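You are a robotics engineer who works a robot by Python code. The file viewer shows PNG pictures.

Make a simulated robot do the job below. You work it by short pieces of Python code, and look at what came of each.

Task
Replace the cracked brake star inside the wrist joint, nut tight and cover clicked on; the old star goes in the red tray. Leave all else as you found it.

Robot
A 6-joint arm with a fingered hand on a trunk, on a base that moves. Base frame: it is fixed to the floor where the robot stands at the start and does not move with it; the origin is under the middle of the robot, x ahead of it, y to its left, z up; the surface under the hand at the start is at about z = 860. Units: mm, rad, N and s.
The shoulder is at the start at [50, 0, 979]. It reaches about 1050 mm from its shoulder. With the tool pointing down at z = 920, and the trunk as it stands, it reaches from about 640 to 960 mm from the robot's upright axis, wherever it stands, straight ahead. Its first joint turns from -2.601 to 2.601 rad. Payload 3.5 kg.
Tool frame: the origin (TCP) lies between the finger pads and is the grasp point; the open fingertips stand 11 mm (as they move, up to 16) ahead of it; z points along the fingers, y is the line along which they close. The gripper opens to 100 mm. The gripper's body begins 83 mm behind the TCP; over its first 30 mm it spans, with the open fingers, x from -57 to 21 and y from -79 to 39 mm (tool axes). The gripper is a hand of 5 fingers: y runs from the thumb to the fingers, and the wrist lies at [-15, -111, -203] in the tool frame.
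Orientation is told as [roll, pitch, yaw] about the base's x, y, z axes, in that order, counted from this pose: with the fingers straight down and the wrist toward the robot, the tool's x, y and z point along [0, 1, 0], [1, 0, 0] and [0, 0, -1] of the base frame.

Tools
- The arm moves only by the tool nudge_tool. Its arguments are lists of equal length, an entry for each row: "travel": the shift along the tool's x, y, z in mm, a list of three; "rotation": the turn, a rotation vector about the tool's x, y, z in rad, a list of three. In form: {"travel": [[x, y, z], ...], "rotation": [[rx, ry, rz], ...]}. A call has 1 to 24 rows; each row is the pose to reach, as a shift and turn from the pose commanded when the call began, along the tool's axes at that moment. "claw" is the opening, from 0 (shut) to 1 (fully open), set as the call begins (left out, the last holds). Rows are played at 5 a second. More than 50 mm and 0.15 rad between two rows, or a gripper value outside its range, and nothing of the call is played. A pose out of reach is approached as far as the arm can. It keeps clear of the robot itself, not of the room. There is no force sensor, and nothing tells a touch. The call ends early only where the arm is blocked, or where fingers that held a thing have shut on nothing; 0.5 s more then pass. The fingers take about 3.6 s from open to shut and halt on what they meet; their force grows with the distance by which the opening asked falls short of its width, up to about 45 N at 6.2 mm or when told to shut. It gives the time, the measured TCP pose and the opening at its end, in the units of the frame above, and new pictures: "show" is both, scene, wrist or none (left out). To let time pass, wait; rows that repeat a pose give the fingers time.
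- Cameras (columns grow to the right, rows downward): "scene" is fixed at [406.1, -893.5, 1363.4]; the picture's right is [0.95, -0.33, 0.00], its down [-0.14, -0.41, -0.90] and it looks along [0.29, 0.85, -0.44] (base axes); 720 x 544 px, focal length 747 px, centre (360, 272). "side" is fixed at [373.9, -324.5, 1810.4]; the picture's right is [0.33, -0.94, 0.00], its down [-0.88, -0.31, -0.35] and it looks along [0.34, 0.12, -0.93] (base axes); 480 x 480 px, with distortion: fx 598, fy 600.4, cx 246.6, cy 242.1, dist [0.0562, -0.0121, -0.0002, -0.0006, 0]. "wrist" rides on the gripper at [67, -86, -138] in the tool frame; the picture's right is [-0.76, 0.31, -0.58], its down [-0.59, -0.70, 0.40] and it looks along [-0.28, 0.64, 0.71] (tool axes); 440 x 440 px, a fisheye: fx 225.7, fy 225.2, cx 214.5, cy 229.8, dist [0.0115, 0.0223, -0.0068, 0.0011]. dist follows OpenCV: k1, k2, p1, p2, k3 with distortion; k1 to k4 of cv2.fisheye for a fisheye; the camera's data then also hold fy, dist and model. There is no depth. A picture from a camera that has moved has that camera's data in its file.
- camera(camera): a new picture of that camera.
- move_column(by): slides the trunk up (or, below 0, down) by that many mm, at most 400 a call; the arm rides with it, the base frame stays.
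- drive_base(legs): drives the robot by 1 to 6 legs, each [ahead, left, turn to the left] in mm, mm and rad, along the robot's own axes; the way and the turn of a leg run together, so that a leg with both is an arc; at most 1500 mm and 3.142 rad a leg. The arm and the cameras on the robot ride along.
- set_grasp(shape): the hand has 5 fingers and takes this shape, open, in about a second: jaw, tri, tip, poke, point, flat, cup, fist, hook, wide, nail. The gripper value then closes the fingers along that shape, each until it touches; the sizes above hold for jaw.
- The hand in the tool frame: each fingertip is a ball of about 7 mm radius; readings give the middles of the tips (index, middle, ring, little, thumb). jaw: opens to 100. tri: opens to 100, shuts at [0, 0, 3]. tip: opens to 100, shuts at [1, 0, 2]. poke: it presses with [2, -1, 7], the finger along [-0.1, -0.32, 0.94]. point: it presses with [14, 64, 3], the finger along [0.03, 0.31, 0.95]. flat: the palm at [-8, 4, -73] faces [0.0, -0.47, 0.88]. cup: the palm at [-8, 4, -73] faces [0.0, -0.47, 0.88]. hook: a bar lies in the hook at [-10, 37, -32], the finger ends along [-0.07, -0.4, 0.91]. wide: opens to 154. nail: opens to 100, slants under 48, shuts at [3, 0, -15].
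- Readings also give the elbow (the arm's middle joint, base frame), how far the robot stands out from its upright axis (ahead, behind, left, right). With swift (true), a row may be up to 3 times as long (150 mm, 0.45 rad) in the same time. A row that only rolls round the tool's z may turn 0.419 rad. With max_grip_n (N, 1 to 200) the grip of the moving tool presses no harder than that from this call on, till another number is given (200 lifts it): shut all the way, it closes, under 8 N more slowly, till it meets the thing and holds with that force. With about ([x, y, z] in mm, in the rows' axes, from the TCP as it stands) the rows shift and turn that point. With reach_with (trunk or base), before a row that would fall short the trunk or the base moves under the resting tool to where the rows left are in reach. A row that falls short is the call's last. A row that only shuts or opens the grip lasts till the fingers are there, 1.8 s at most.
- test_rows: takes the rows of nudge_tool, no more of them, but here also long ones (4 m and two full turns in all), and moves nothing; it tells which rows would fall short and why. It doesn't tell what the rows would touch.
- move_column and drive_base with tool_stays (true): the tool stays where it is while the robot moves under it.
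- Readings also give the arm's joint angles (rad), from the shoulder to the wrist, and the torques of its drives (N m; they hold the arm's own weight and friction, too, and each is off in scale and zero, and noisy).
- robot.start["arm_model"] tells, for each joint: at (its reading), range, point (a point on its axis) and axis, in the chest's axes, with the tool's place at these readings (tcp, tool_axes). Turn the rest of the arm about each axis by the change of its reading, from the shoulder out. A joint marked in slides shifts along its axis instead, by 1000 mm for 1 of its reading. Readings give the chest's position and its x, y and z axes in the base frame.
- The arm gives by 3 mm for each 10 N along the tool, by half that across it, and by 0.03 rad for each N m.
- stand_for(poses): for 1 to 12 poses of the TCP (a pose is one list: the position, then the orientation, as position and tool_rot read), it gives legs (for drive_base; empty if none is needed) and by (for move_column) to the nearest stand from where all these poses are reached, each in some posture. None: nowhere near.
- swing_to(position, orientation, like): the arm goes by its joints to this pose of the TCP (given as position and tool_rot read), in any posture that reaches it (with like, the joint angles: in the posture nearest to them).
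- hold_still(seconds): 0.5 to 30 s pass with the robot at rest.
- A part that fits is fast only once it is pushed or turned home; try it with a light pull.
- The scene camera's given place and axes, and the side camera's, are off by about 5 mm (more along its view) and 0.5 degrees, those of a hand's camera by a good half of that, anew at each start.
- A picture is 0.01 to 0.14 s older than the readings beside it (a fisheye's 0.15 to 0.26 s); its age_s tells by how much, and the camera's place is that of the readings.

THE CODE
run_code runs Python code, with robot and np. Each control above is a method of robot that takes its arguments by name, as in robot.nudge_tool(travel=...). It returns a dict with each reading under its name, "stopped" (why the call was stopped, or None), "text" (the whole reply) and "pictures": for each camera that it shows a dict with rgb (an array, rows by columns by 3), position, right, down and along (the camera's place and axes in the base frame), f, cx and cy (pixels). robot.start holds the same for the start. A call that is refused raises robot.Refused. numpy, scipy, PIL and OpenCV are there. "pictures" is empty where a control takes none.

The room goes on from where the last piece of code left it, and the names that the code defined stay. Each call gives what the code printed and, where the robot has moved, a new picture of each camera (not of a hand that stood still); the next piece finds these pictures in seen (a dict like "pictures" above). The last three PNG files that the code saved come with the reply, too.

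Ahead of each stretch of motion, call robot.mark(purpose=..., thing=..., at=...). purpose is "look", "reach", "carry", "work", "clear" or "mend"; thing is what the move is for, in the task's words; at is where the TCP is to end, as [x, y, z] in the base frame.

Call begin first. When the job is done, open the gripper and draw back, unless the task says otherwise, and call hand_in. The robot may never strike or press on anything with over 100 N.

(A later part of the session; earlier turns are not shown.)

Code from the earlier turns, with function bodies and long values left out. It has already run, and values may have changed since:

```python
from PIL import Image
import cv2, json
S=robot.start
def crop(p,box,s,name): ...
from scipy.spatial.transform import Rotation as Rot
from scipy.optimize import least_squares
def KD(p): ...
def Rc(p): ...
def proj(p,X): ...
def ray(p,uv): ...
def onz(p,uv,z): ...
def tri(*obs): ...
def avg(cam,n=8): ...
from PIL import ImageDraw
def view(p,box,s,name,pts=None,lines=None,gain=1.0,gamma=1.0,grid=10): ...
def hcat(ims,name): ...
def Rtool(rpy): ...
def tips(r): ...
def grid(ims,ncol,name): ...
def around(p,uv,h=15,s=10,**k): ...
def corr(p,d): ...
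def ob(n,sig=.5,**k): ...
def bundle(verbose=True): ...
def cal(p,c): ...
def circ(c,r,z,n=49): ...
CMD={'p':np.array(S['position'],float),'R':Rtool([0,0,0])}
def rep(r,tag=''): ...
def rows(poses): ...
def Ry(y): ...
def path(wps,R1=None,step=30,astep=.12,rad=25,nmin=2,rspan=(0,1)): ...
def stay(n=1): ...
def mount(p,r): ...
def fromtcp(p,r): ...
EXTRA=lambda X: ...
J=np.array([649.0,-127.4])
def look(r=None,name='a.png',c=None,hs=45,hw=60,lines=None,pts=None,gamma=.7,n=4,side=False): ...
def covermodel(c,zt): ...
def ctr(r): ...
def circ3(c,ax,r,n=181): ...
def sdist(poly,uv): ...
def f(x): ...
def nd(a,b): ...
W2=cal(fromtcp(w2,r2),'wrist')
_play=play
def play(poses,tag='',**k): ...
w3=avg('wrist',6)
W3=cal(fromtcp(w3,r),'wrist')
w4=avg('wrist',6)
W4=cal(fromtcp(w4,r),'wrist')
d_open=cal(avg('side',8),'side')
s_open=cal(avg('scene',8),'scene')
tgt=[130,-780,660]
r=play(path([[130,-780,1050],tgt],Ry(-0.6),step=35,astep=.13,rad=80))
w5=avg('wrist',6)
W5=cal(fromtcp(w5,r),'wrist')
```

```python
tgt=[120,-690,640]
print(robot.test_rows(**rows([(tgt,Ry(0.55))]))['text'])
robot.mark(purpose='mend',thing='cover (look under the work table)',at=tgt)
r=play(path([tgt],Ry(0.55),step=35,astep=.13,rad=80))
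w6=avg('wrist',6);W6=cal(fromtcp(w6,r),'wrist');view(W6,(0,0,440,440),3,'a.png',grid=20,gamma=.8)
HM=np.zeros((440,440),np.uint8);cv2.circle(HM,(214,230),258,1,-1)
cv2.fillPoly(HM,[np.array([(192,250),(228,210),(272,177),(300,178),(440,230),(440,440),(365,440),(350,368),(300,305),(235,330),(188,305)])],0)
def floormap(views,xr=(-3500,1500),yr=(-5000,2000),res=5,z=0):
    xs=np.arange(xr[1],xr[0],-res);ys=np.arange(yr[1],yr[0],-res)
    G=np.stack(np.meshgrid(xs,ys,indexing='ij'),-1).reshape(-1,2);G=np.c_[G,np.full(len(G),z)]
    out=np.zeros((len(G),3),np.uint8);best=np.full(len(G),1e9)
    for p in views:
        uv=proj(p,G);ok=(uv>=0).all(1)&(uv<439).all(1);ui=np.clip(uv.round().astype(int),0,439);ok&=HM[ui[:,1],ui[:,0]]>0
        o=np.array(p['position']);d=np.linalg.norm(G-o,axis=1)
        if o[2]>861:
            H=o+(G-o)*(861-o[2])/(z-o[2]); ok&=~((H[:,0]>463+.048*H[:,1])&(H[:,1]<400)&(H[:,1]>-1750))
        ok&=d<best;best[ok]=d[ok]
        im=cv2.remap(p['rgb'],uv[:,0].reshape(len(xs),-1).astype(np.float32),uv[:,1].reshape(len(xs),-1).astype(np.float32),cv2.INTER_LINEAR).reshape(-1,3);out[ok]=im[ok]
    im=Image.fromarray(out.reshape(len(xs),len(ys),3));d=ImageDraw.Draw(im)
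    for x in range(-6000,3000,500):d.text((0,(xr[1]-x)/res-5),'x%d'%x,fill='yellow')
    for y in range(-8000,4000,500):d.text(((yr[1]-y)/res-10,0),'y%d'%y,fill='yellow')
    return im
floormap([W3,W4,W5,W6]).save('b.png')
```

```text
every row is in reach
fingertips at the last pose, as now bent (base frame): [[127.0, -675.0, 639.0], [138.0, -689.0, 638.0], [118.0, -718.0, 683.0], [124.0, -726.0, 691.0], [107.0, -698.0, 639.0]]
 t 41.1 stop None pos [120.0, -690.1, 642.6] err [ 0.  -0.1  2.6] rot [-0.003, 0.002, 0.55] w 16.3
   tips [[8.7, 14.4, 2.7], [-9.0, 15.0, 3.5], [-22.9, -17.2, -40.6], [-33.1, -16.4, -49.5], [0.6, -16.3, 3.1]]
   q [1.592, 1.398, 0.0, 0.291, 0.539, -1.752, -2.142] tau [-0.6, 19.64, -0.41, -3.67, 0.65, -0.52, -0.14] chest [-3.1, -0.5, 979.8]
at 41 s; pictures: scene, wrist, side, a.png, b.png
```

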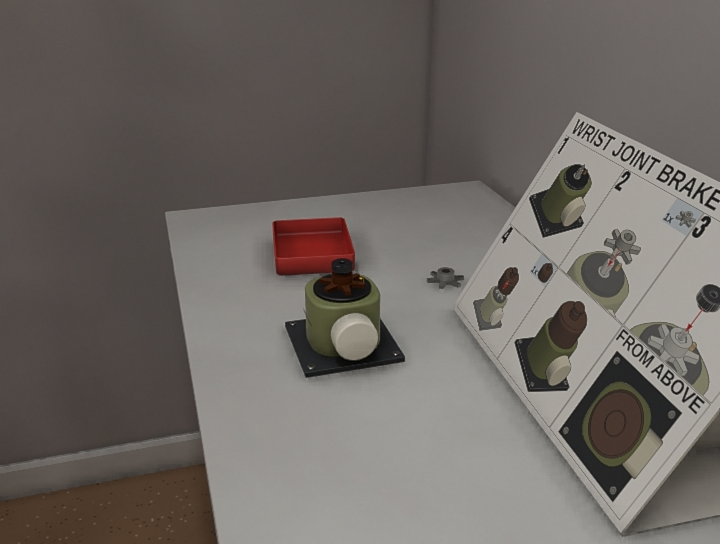

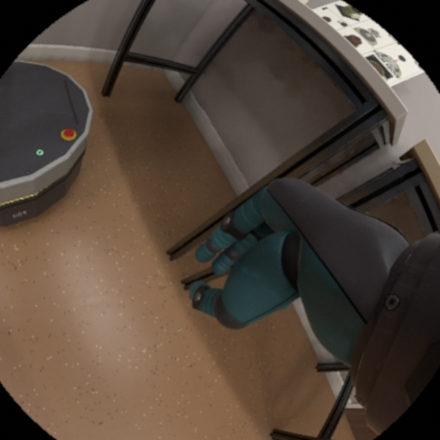

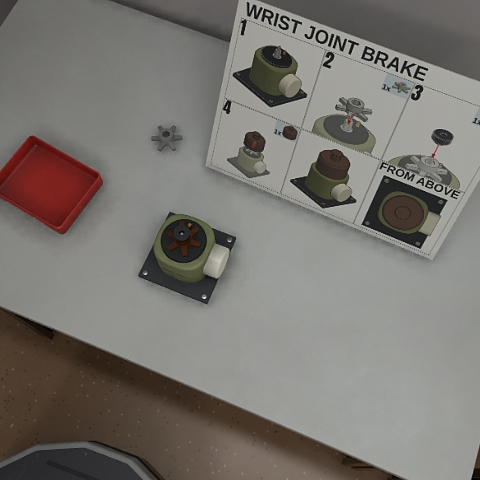

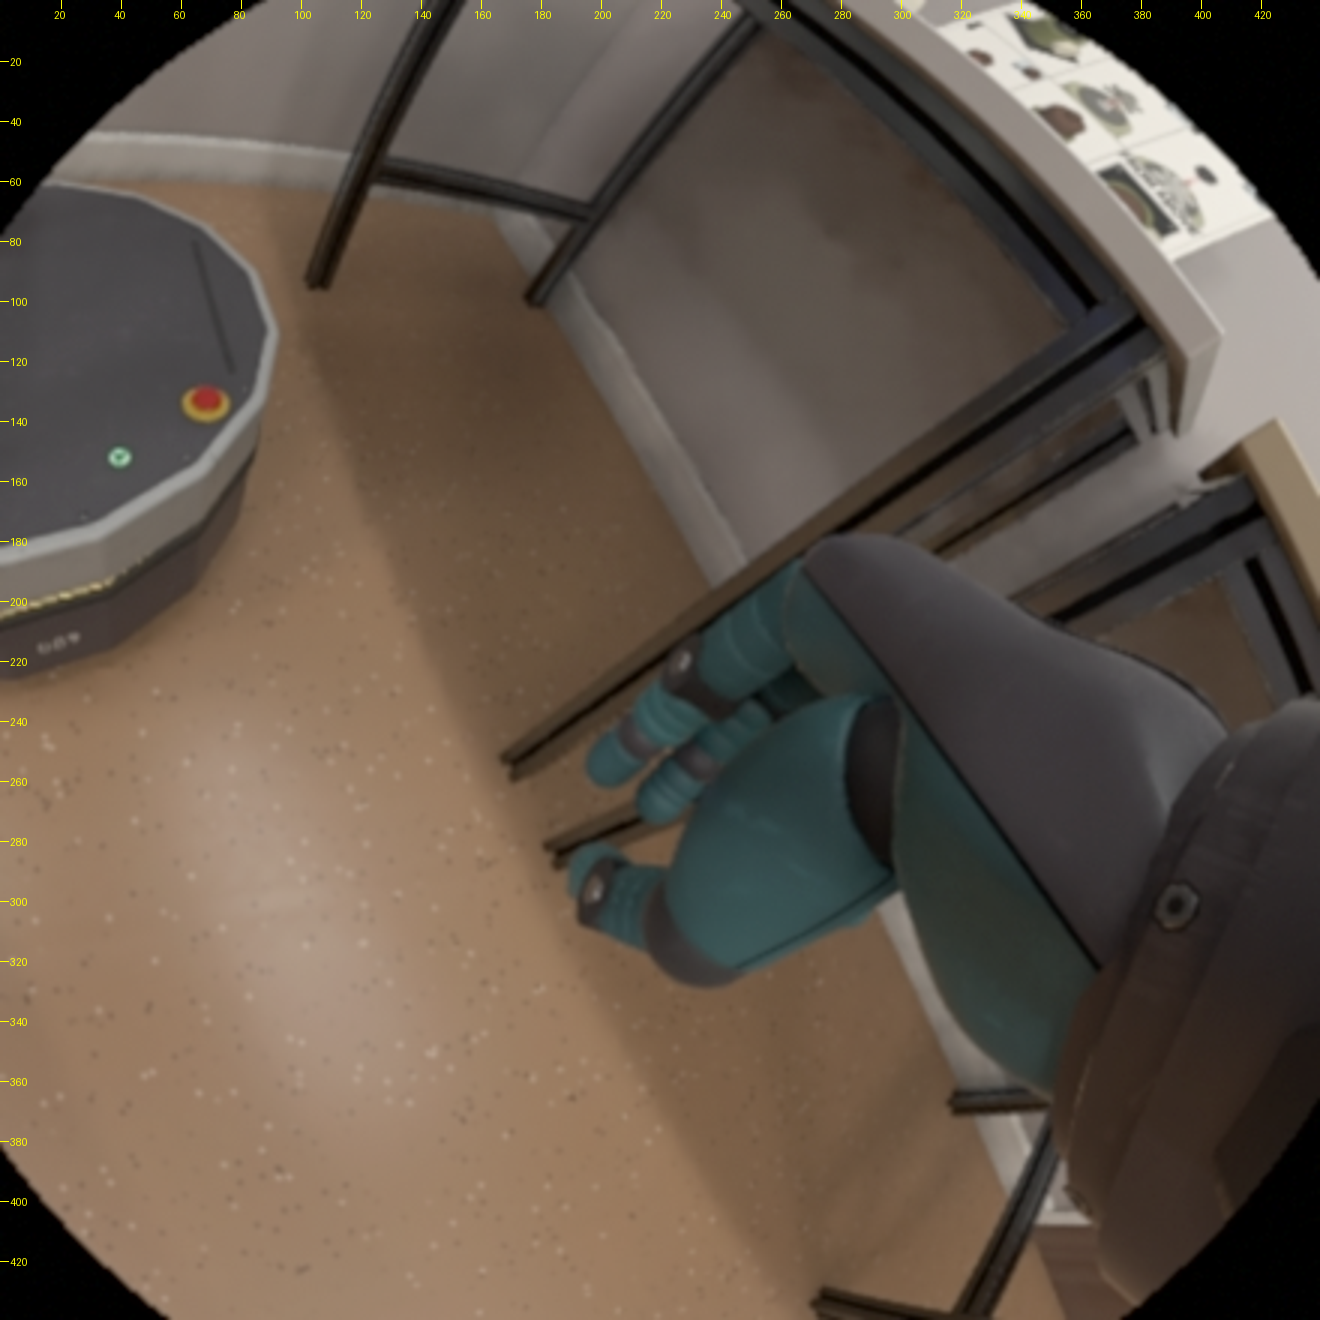

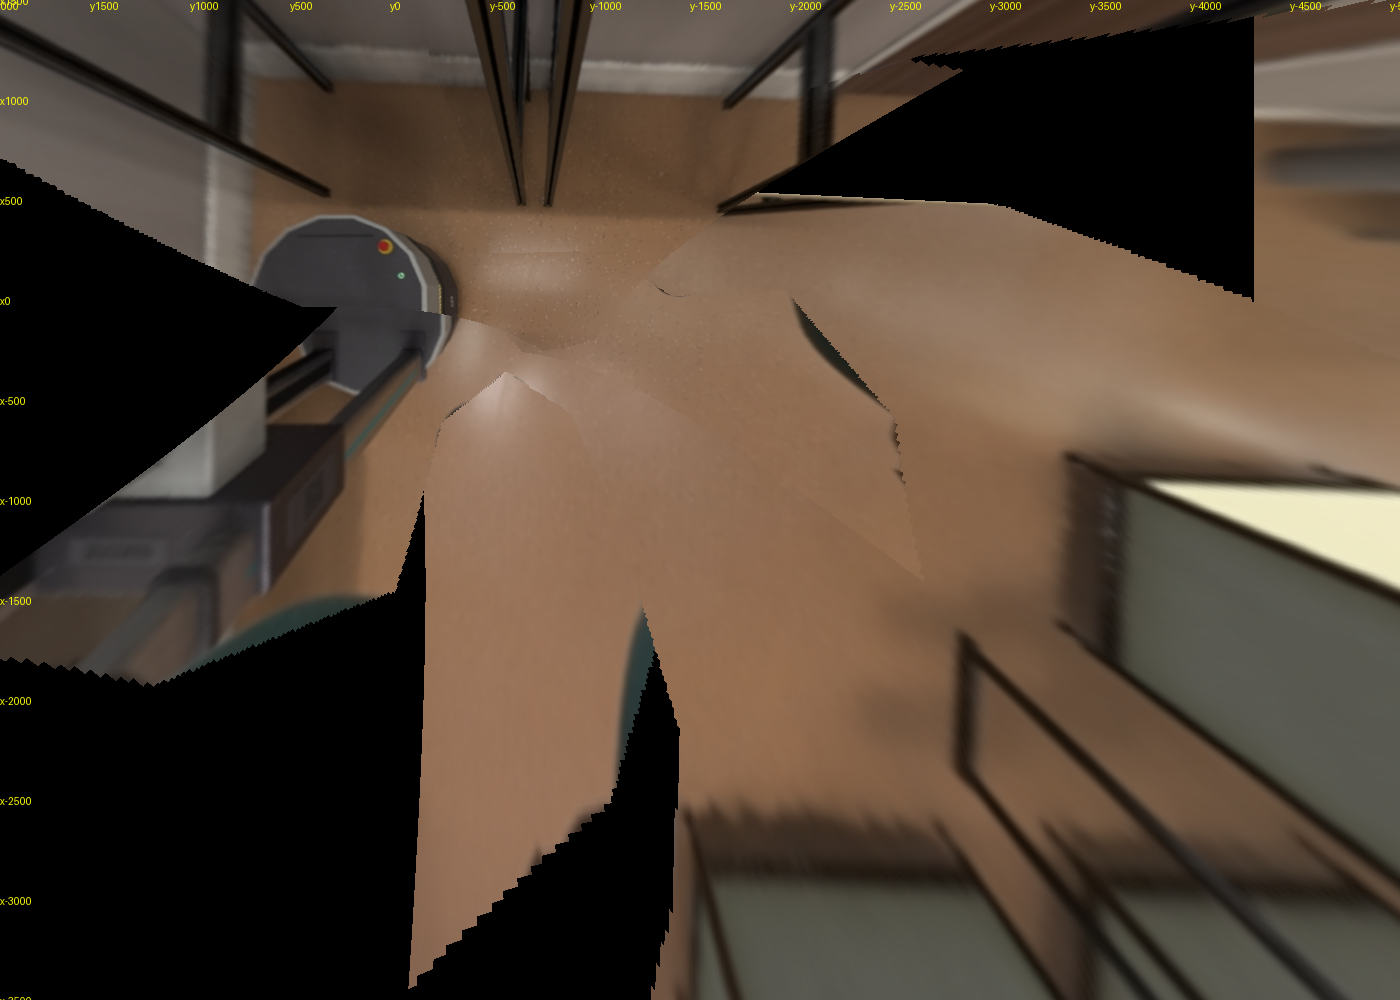

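```python
tgt=[-20,-830,640]
print(robot.test_rows(**rows([(tgt,Ry(-1.55))]))['text'])
robot.mark(purpose='mend',thing='cover (look along the wall)',at=tgt)
r=play(path([[130,-790,640],tgt],Ry(-1.55),step=35,astep=.14,rad=80))
w7=avg('wrist',8);W7=cal(fromtcp(w7,r),'wrist');view(W7,(0,0,440,300),3.6,'a.png',grid=20,gamma=.8)
```

```text
every row is in reach
fingertips at the last pose, as now bent (base frame): [[-10.0, -844.0, 640.0], [-28.0, -845.0, 639.0], [-43.0, -813.0, 684.0], [-53.0, -815.0, 692.0], [-20.0, -814.0, 640.0]]
 t 45.7 stop None pos [-21.3, -831.1, 643.3] err [-1.3 -1.1  3.3] rot [0.0, -0.003, -1.553] w 16.3
   tips [[8.7, 14.4, 2.7], [-9.0, 15.0, 3.5], [-22.9, -17.2, -40.6], [-33.1, -16.4, -49.5], [0.6, -16.3, 3.1]]
   q [1.689, 1.389, 0.0, 0.255, 0.122, -0.749, -0.202] tau [-1.17, 18.99, -0.31, -4.61, 0.01, 0.8, -0.04] chest [-2.1, -1.5, 978.7]
at 46 s; pictures: scene, wrist, side, a.png
```

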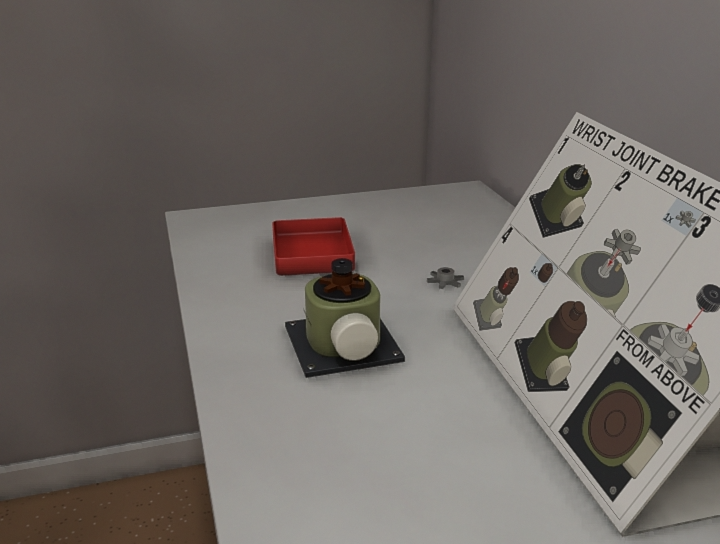

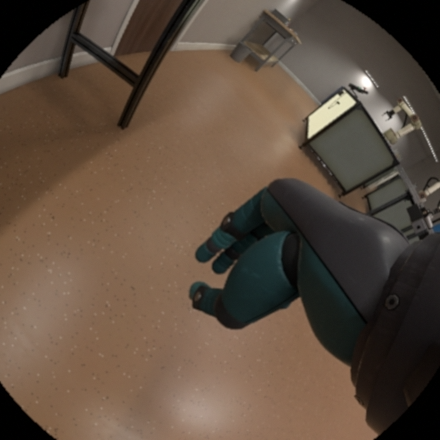

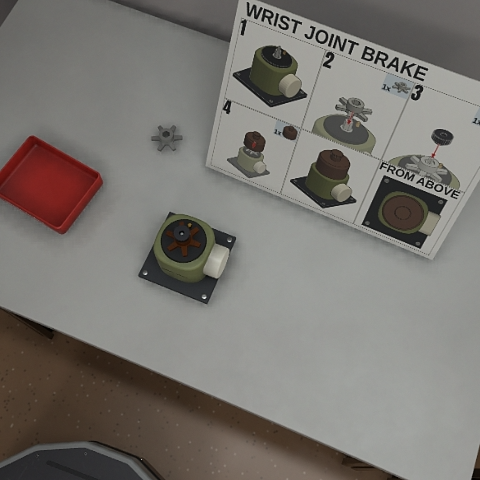

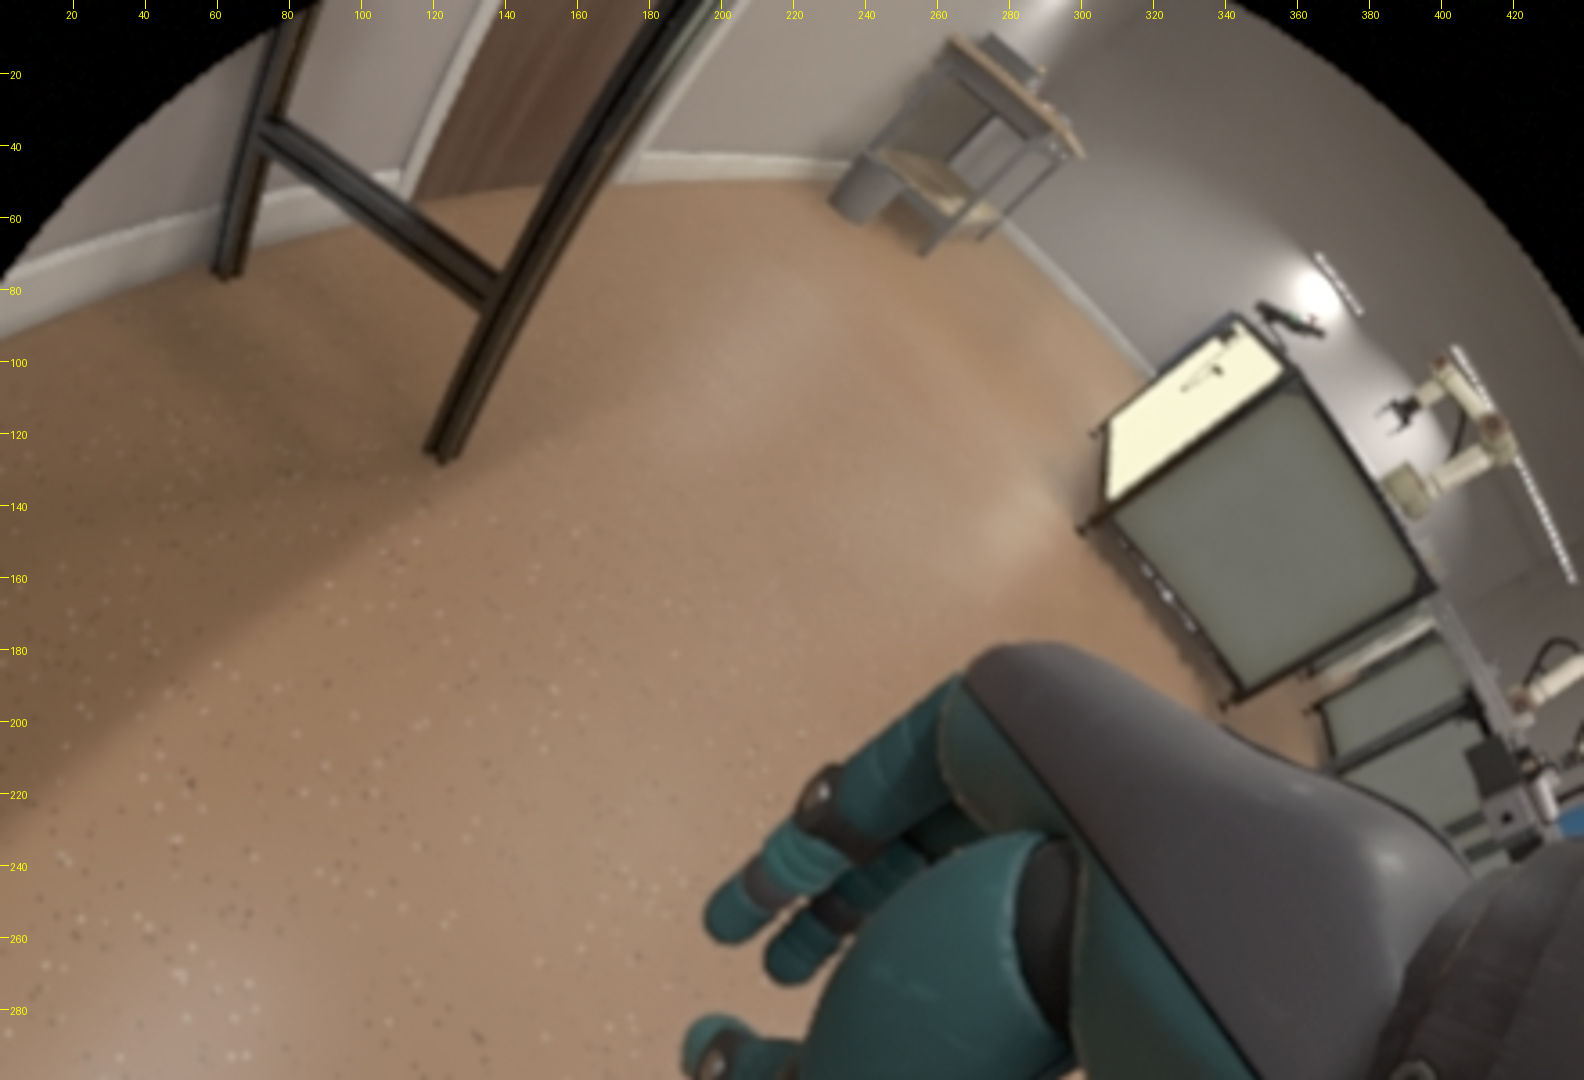

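```python
tgt=[-435,-545,880]
print(robot.test_rows(**rows([([-260,-740,760],Ry(-2.6)),(tgt,Ry(-3.7))]))['text'])
robot.mark(purpose='mend',thing='cover (look behind the robot)',at=tgt)
r=play(path([[-270,-750,760],tgt],Ry(-3.7),step=35,astep=.14,rad=150))
w8=avg('wrist',8);W8=cal(fromtcp(w8,r),'wrist');view(W8,(0,0,440,440),3,'a.png',grid=20,gamma=.8)
floormap([W3,W4,W5,W6,W7,W8],xr=(-5000,1500),yr=(-6000,1500),res=6).save('b.png')
```

```text
would fall short: row 2 (row 2: the arm would meet the robot's body; short by 59.0 mm and 0.227 rad; no clear posture reaches the last pose from here; it does with the base -71.0 mm ahead and 71.0 to the left; it does with the tool turned by [0.14, 0.227, 0.0] rad about the base axes; with reach_with the robot looks for a place from which the rows are in reach)
fingertips at the last pose, as now bent (base frame): [[-451.0, -545.0, 880.0], [-443.0, -529.0, 878.0], [-408.0, -534.0, 923.0], [-404.0, -525.0, 931.0], [-421.0, -553.0, 880.0]]
 t 50.0 stop None pos [-400.7, -589.1, 855.8] err [ 34.3 -44.1 -24.2] rot [0.002, 0.004, 2.802] w 16.3
   tips [[8.7, 14.4, 2.7], [-9.0, 15.0, 3.5], [-22.9, -17.2, -40.6], [-33.1, -16.4, -49.5], [0.6, -16.3, 3.1]]
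   q [2.079, 1.688, 0.0, 0.223, -0.632, -1.56, 1.365] tau [-1.24, 18.28, 0.13, 3.12, -0.88, 0.05, -0.08] chest [-2.7, -0.4, 979.1]
at 50 s; pictures: scene, wrist, side, a.png, b.png
```

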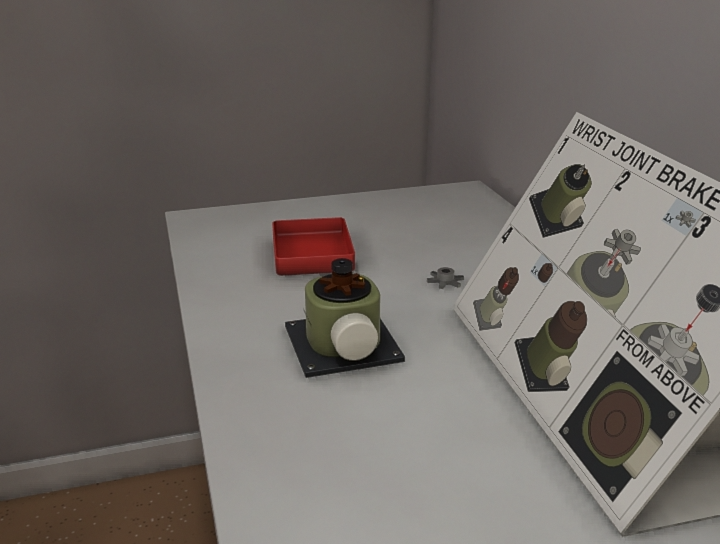

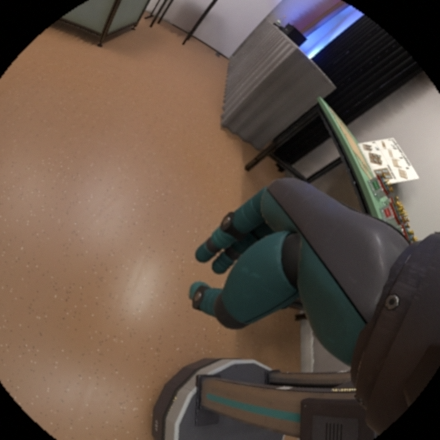

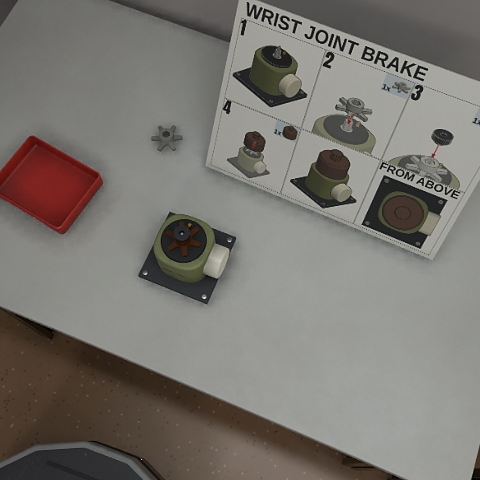

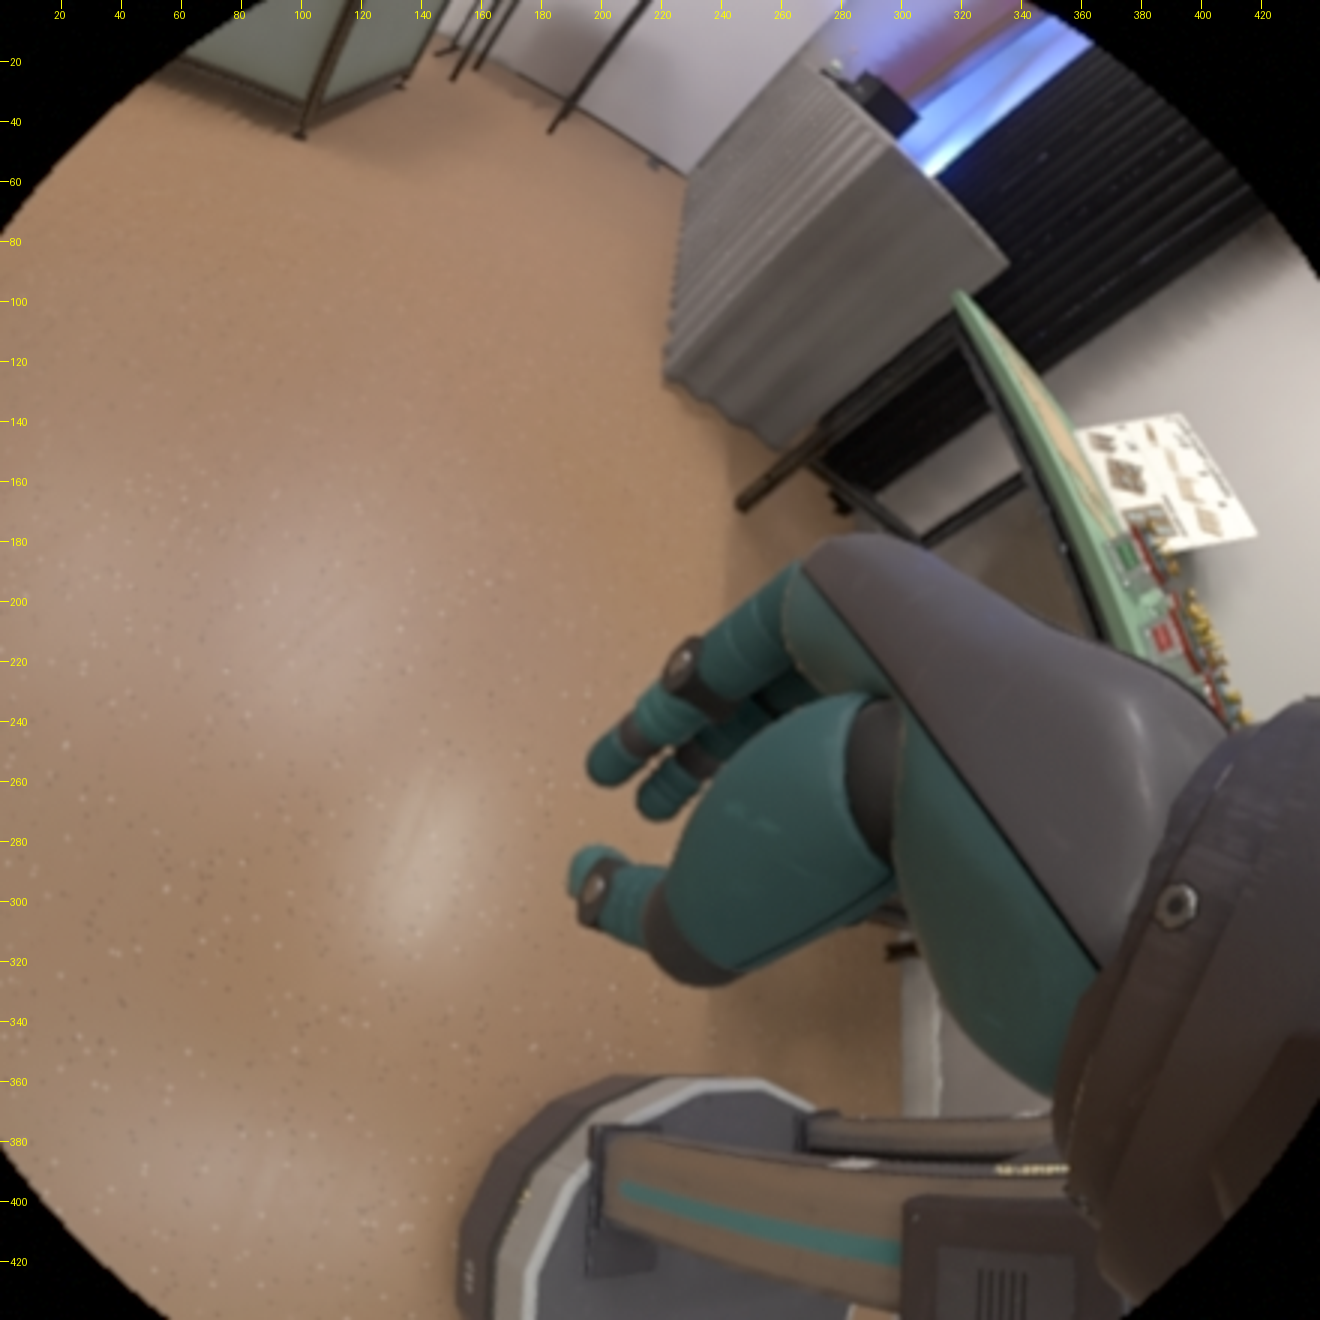

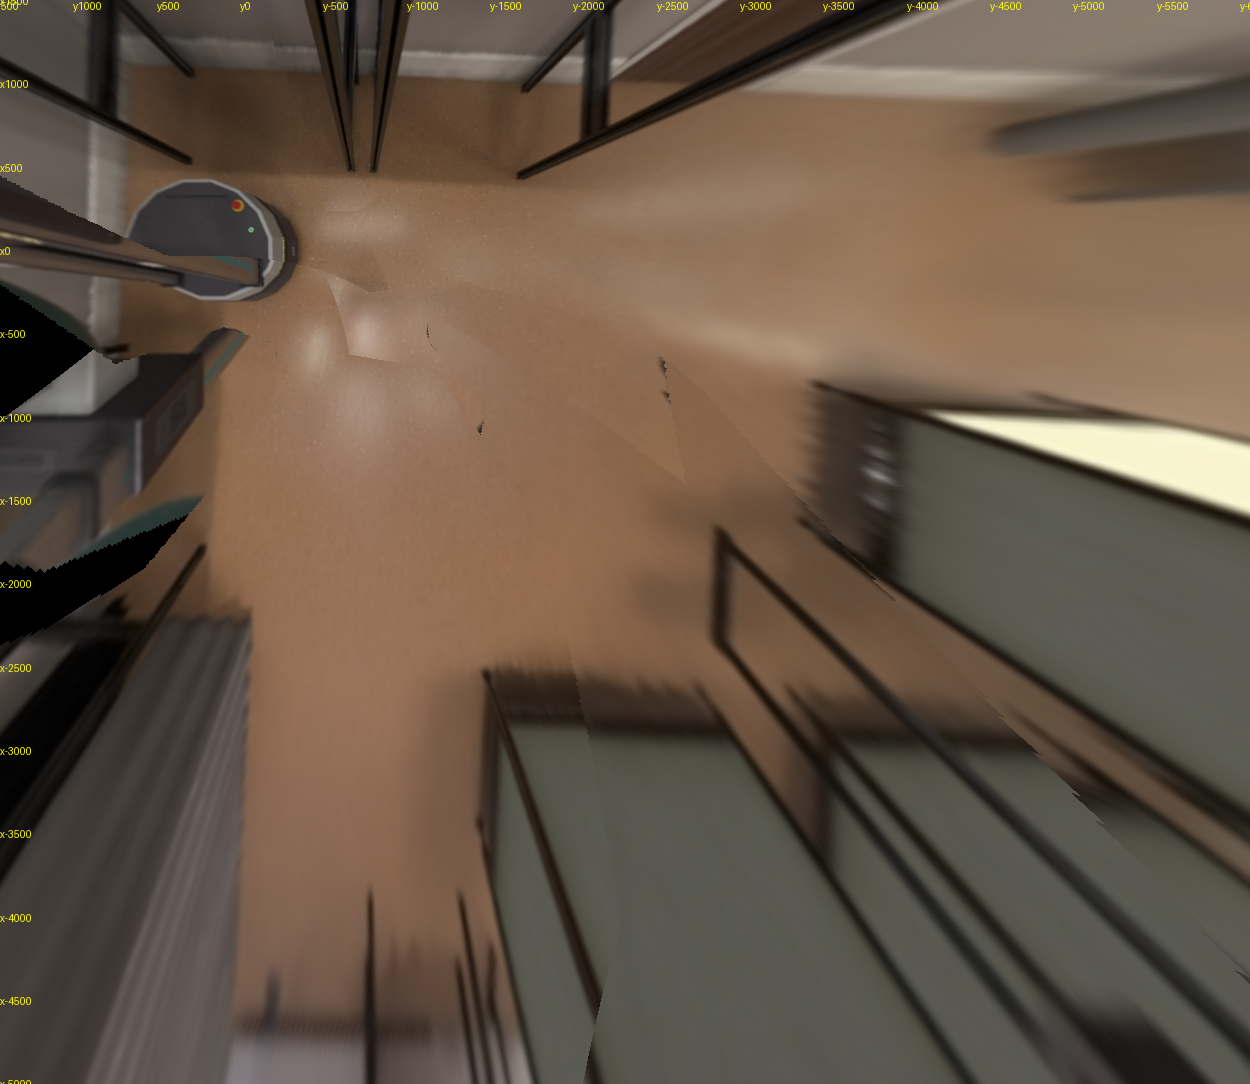

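```python
print(r['text'])
hcat([view(W7,(270,110,380,220),7.5,None,gain=1.6,gamma=.7),view(W4,(110,0,260,120),6.5,None,gain=1.5,gamma=.7)],'a.png')
hcat([view(W7,(200,10,330,120),7,None,gain=1.2),view(W3,(210,50,330,180),7,None,gain=1.2)],'b.png')
hcat([view(W4,(220,80,350,210),7,None,gain=1.5,gamma=.7),view(s_open,(600,400,720,544),6,None,gain=1.3)],'c.png')
```

```text
time: 50.0
position: [-400.7, -589.1, 855.8]
tool_rot: [0.002, 0.004, 2.802]
grip_width: 16.3
shape: tri
fingertips: [[8.7, 14.4, 2.7], [-9.0, 15.0, 3.5], [-22.9, -17.2, -40.6], [-33.1, -16.4, -49.5], [0.6, -16.3, 3.1]]
joint angles: [2.079, 1.688, 0.0, 0.223, -0.632, -1.56, 1.365]
joint torques: [-1.24, 18.28, 0.13, 3.12, -0.88, 0.05, -0.08]
elbow: [-241.6, -522.6, 1048.8]
out of reach, approached as far as the arm can: row 20 (row 20: the arm would meet the robot's body; short by 18.0 mm and 0.07 rad)
joints allow a turn about the tool's z of: [0.524, 0.0]
trunk travel left (down, up): [-474.0, 236.0]
robot x, y, heading: [-0.3, -2.1, 0.004]
stands out: [310.0, 449.0, 310.0, 705.0]
chest position: [-2.7, -0.4, 979.1]
chest axes: [[1.0, 0.0, 0.0026], [0.0, 1.0, 0.0007], [-0.0026, -0.0007, 1.0]]
at 50 s; pictures: a.png, b.png, c.png
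```

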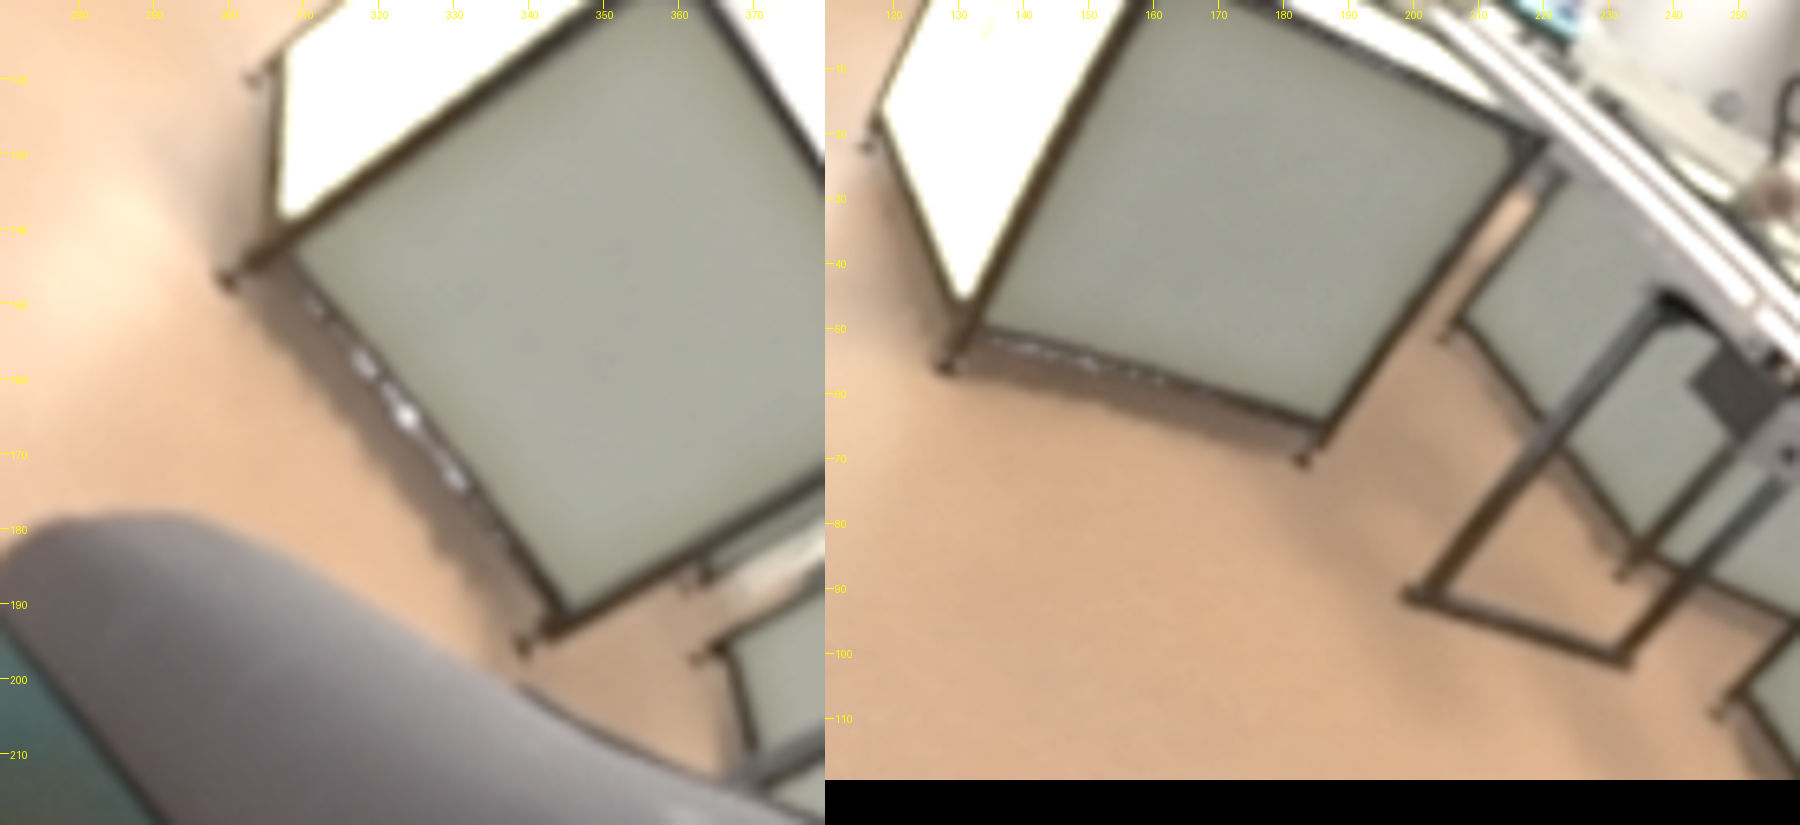

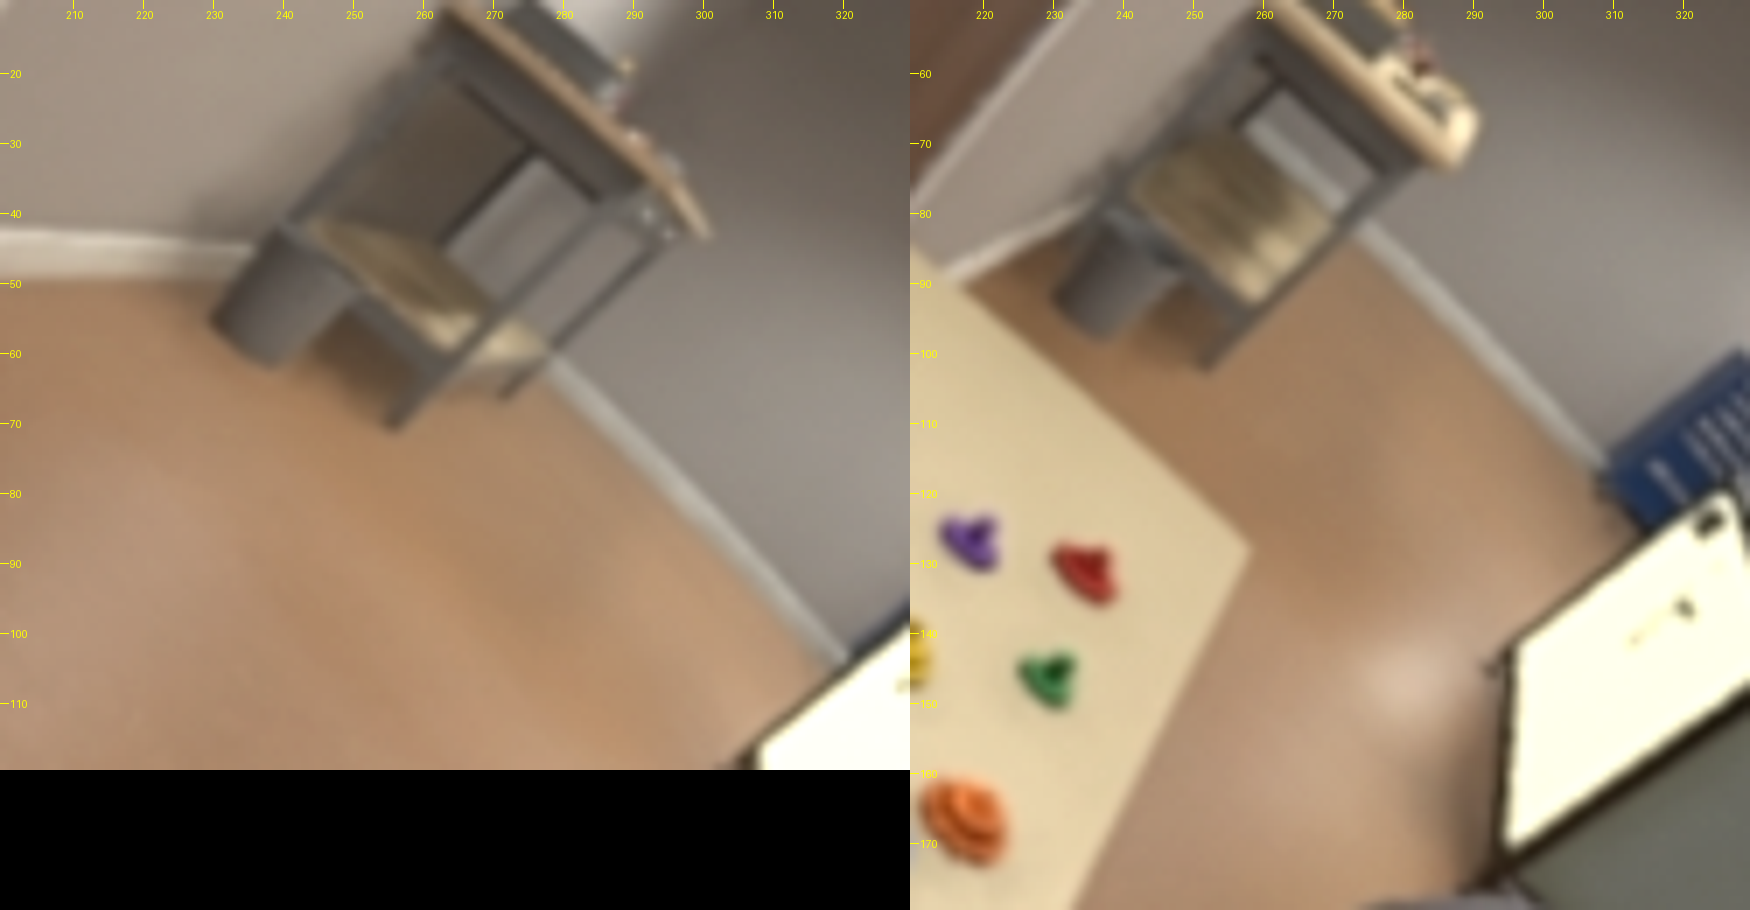

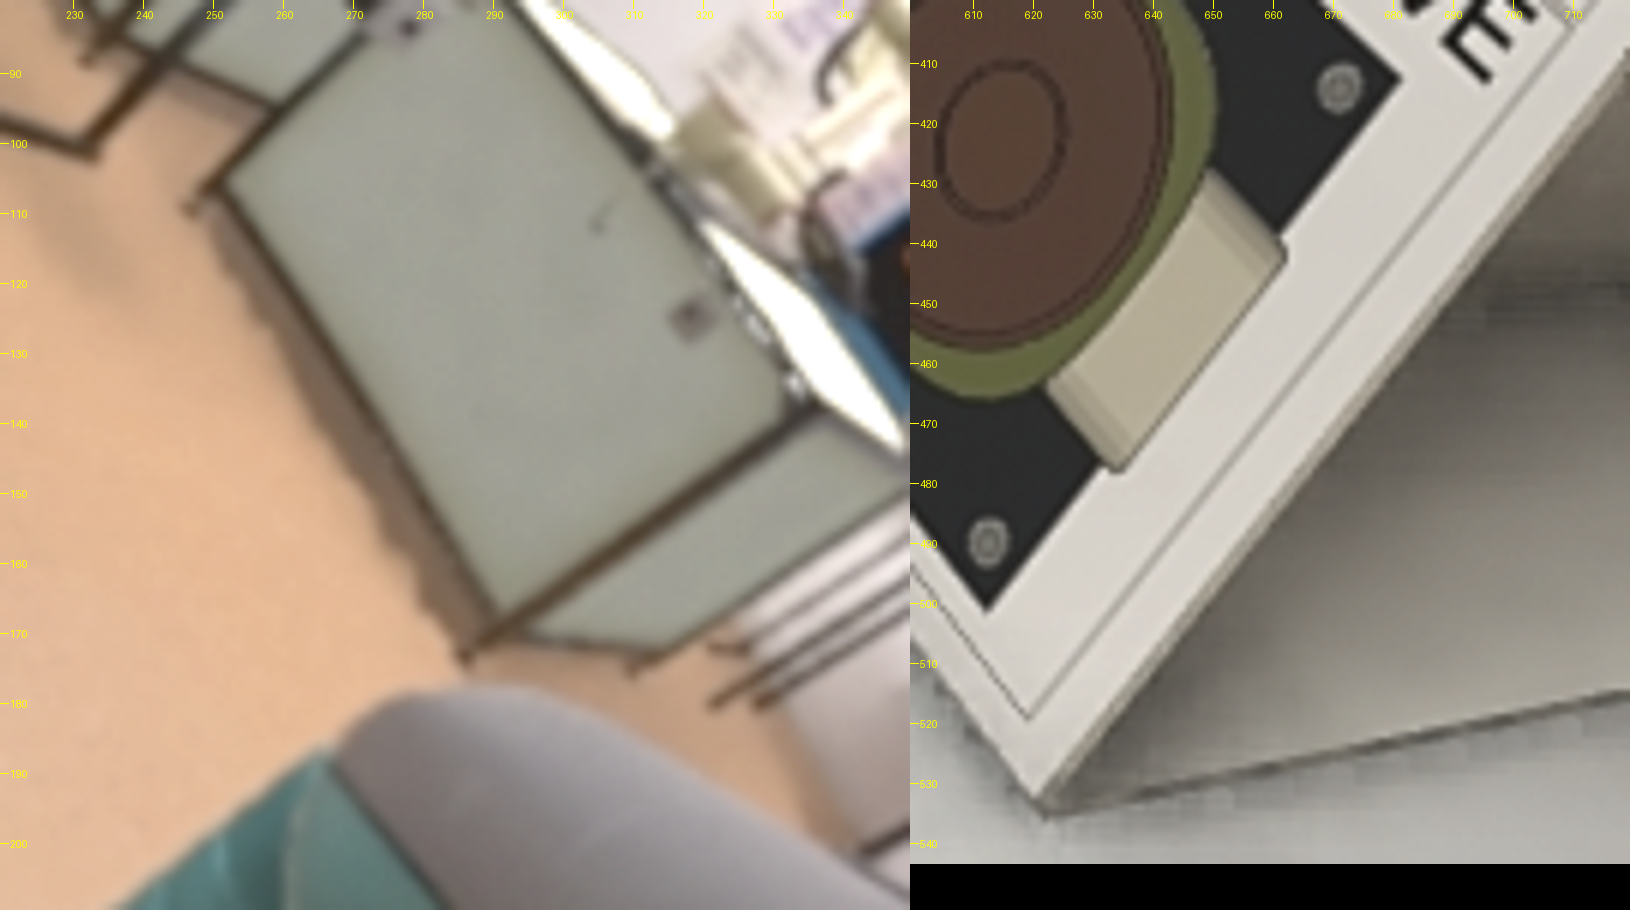

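```python
CMD['p']=np.array(r['position'],float);CMD['R']=Ry(2.802)
def play(poses,tag='',**k):
    r=_play(poses,tag,**k)
    if (r['stopped'] and 'commanded pose is now the measured' in r['stopped']) or 'out of reach' in r['text']:
        print('!!! SHORT/STOPPED',[l for l in r['text'].split('\n') if 'reach' in l]);CMD['p']=np.array(r['position'],float);CMD['R']=Rtool(r['tool_rot'])
    return r
c=np.array([*J,955])
hcat([around(s_open,proj(s_open,c)[0],h=32,s=14,gamma=.55),around(d_open,proj(d_open,c)[0],h=28,s=16,gamma=.55)],'a.png')
around(W2,proj(W2,c)[0],h=36,s=14,gamma=.6).save('b.png')
AM=S['arm_model']
def fk(q):
    p=np.array(AM['tcp'],float);R=np.array(AM['tool_axes'],float).T
    for i in range(6,-1,-1):
        d=q[i]-AM['at'][i];a=np.array(AM['axis'][i]);o=np.array(AM['point'][i])
        if AM['slides'][i]:p=p+a*1000*d
        elif a.any():
            Q=Rot.from_rotvec(a*d).as_matrix();p=o+Q@(p-o);R=Q@R
    return p,R
RNG=np.array(AM['range']);IDX=[0,1,3,4,5,6]
def ik(p,R,chest=(0,0,979.5),head=0,q0=None):
    H=Rot.from_rotvec([0,0,head]).as_matrix();p=H.T@(np.array(p)-chest);R=H.T@R
    q=np.array(AM['at'] if q0 is None else q0,float)
    def f(x):
        q[IDX]=x;a,B=fk(q);return np.r_[a-p,300*Rot.from_matrix(B@R.T).as_rotvec()]
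    s=least_squares(f,q[IDX].copy());q[IDX]=s.x
    return q,bool(((q>=RNG[:,0])&(q<=RNG[:,1])).all() and s.cost<1)
for dz in (0,200):
    ok=[y for y in np.arange(-3,3,.1).round(1) if ik([*J,970],Ry(y),chest=(0,0,979.5+dz))[1]];print(dz,ok[0],ok[-1],len(ok))
```

```text
0 -1.9 1.5 35
200 -2.4 2.0 45
at 50 s; pictures: a.png, b.png
```

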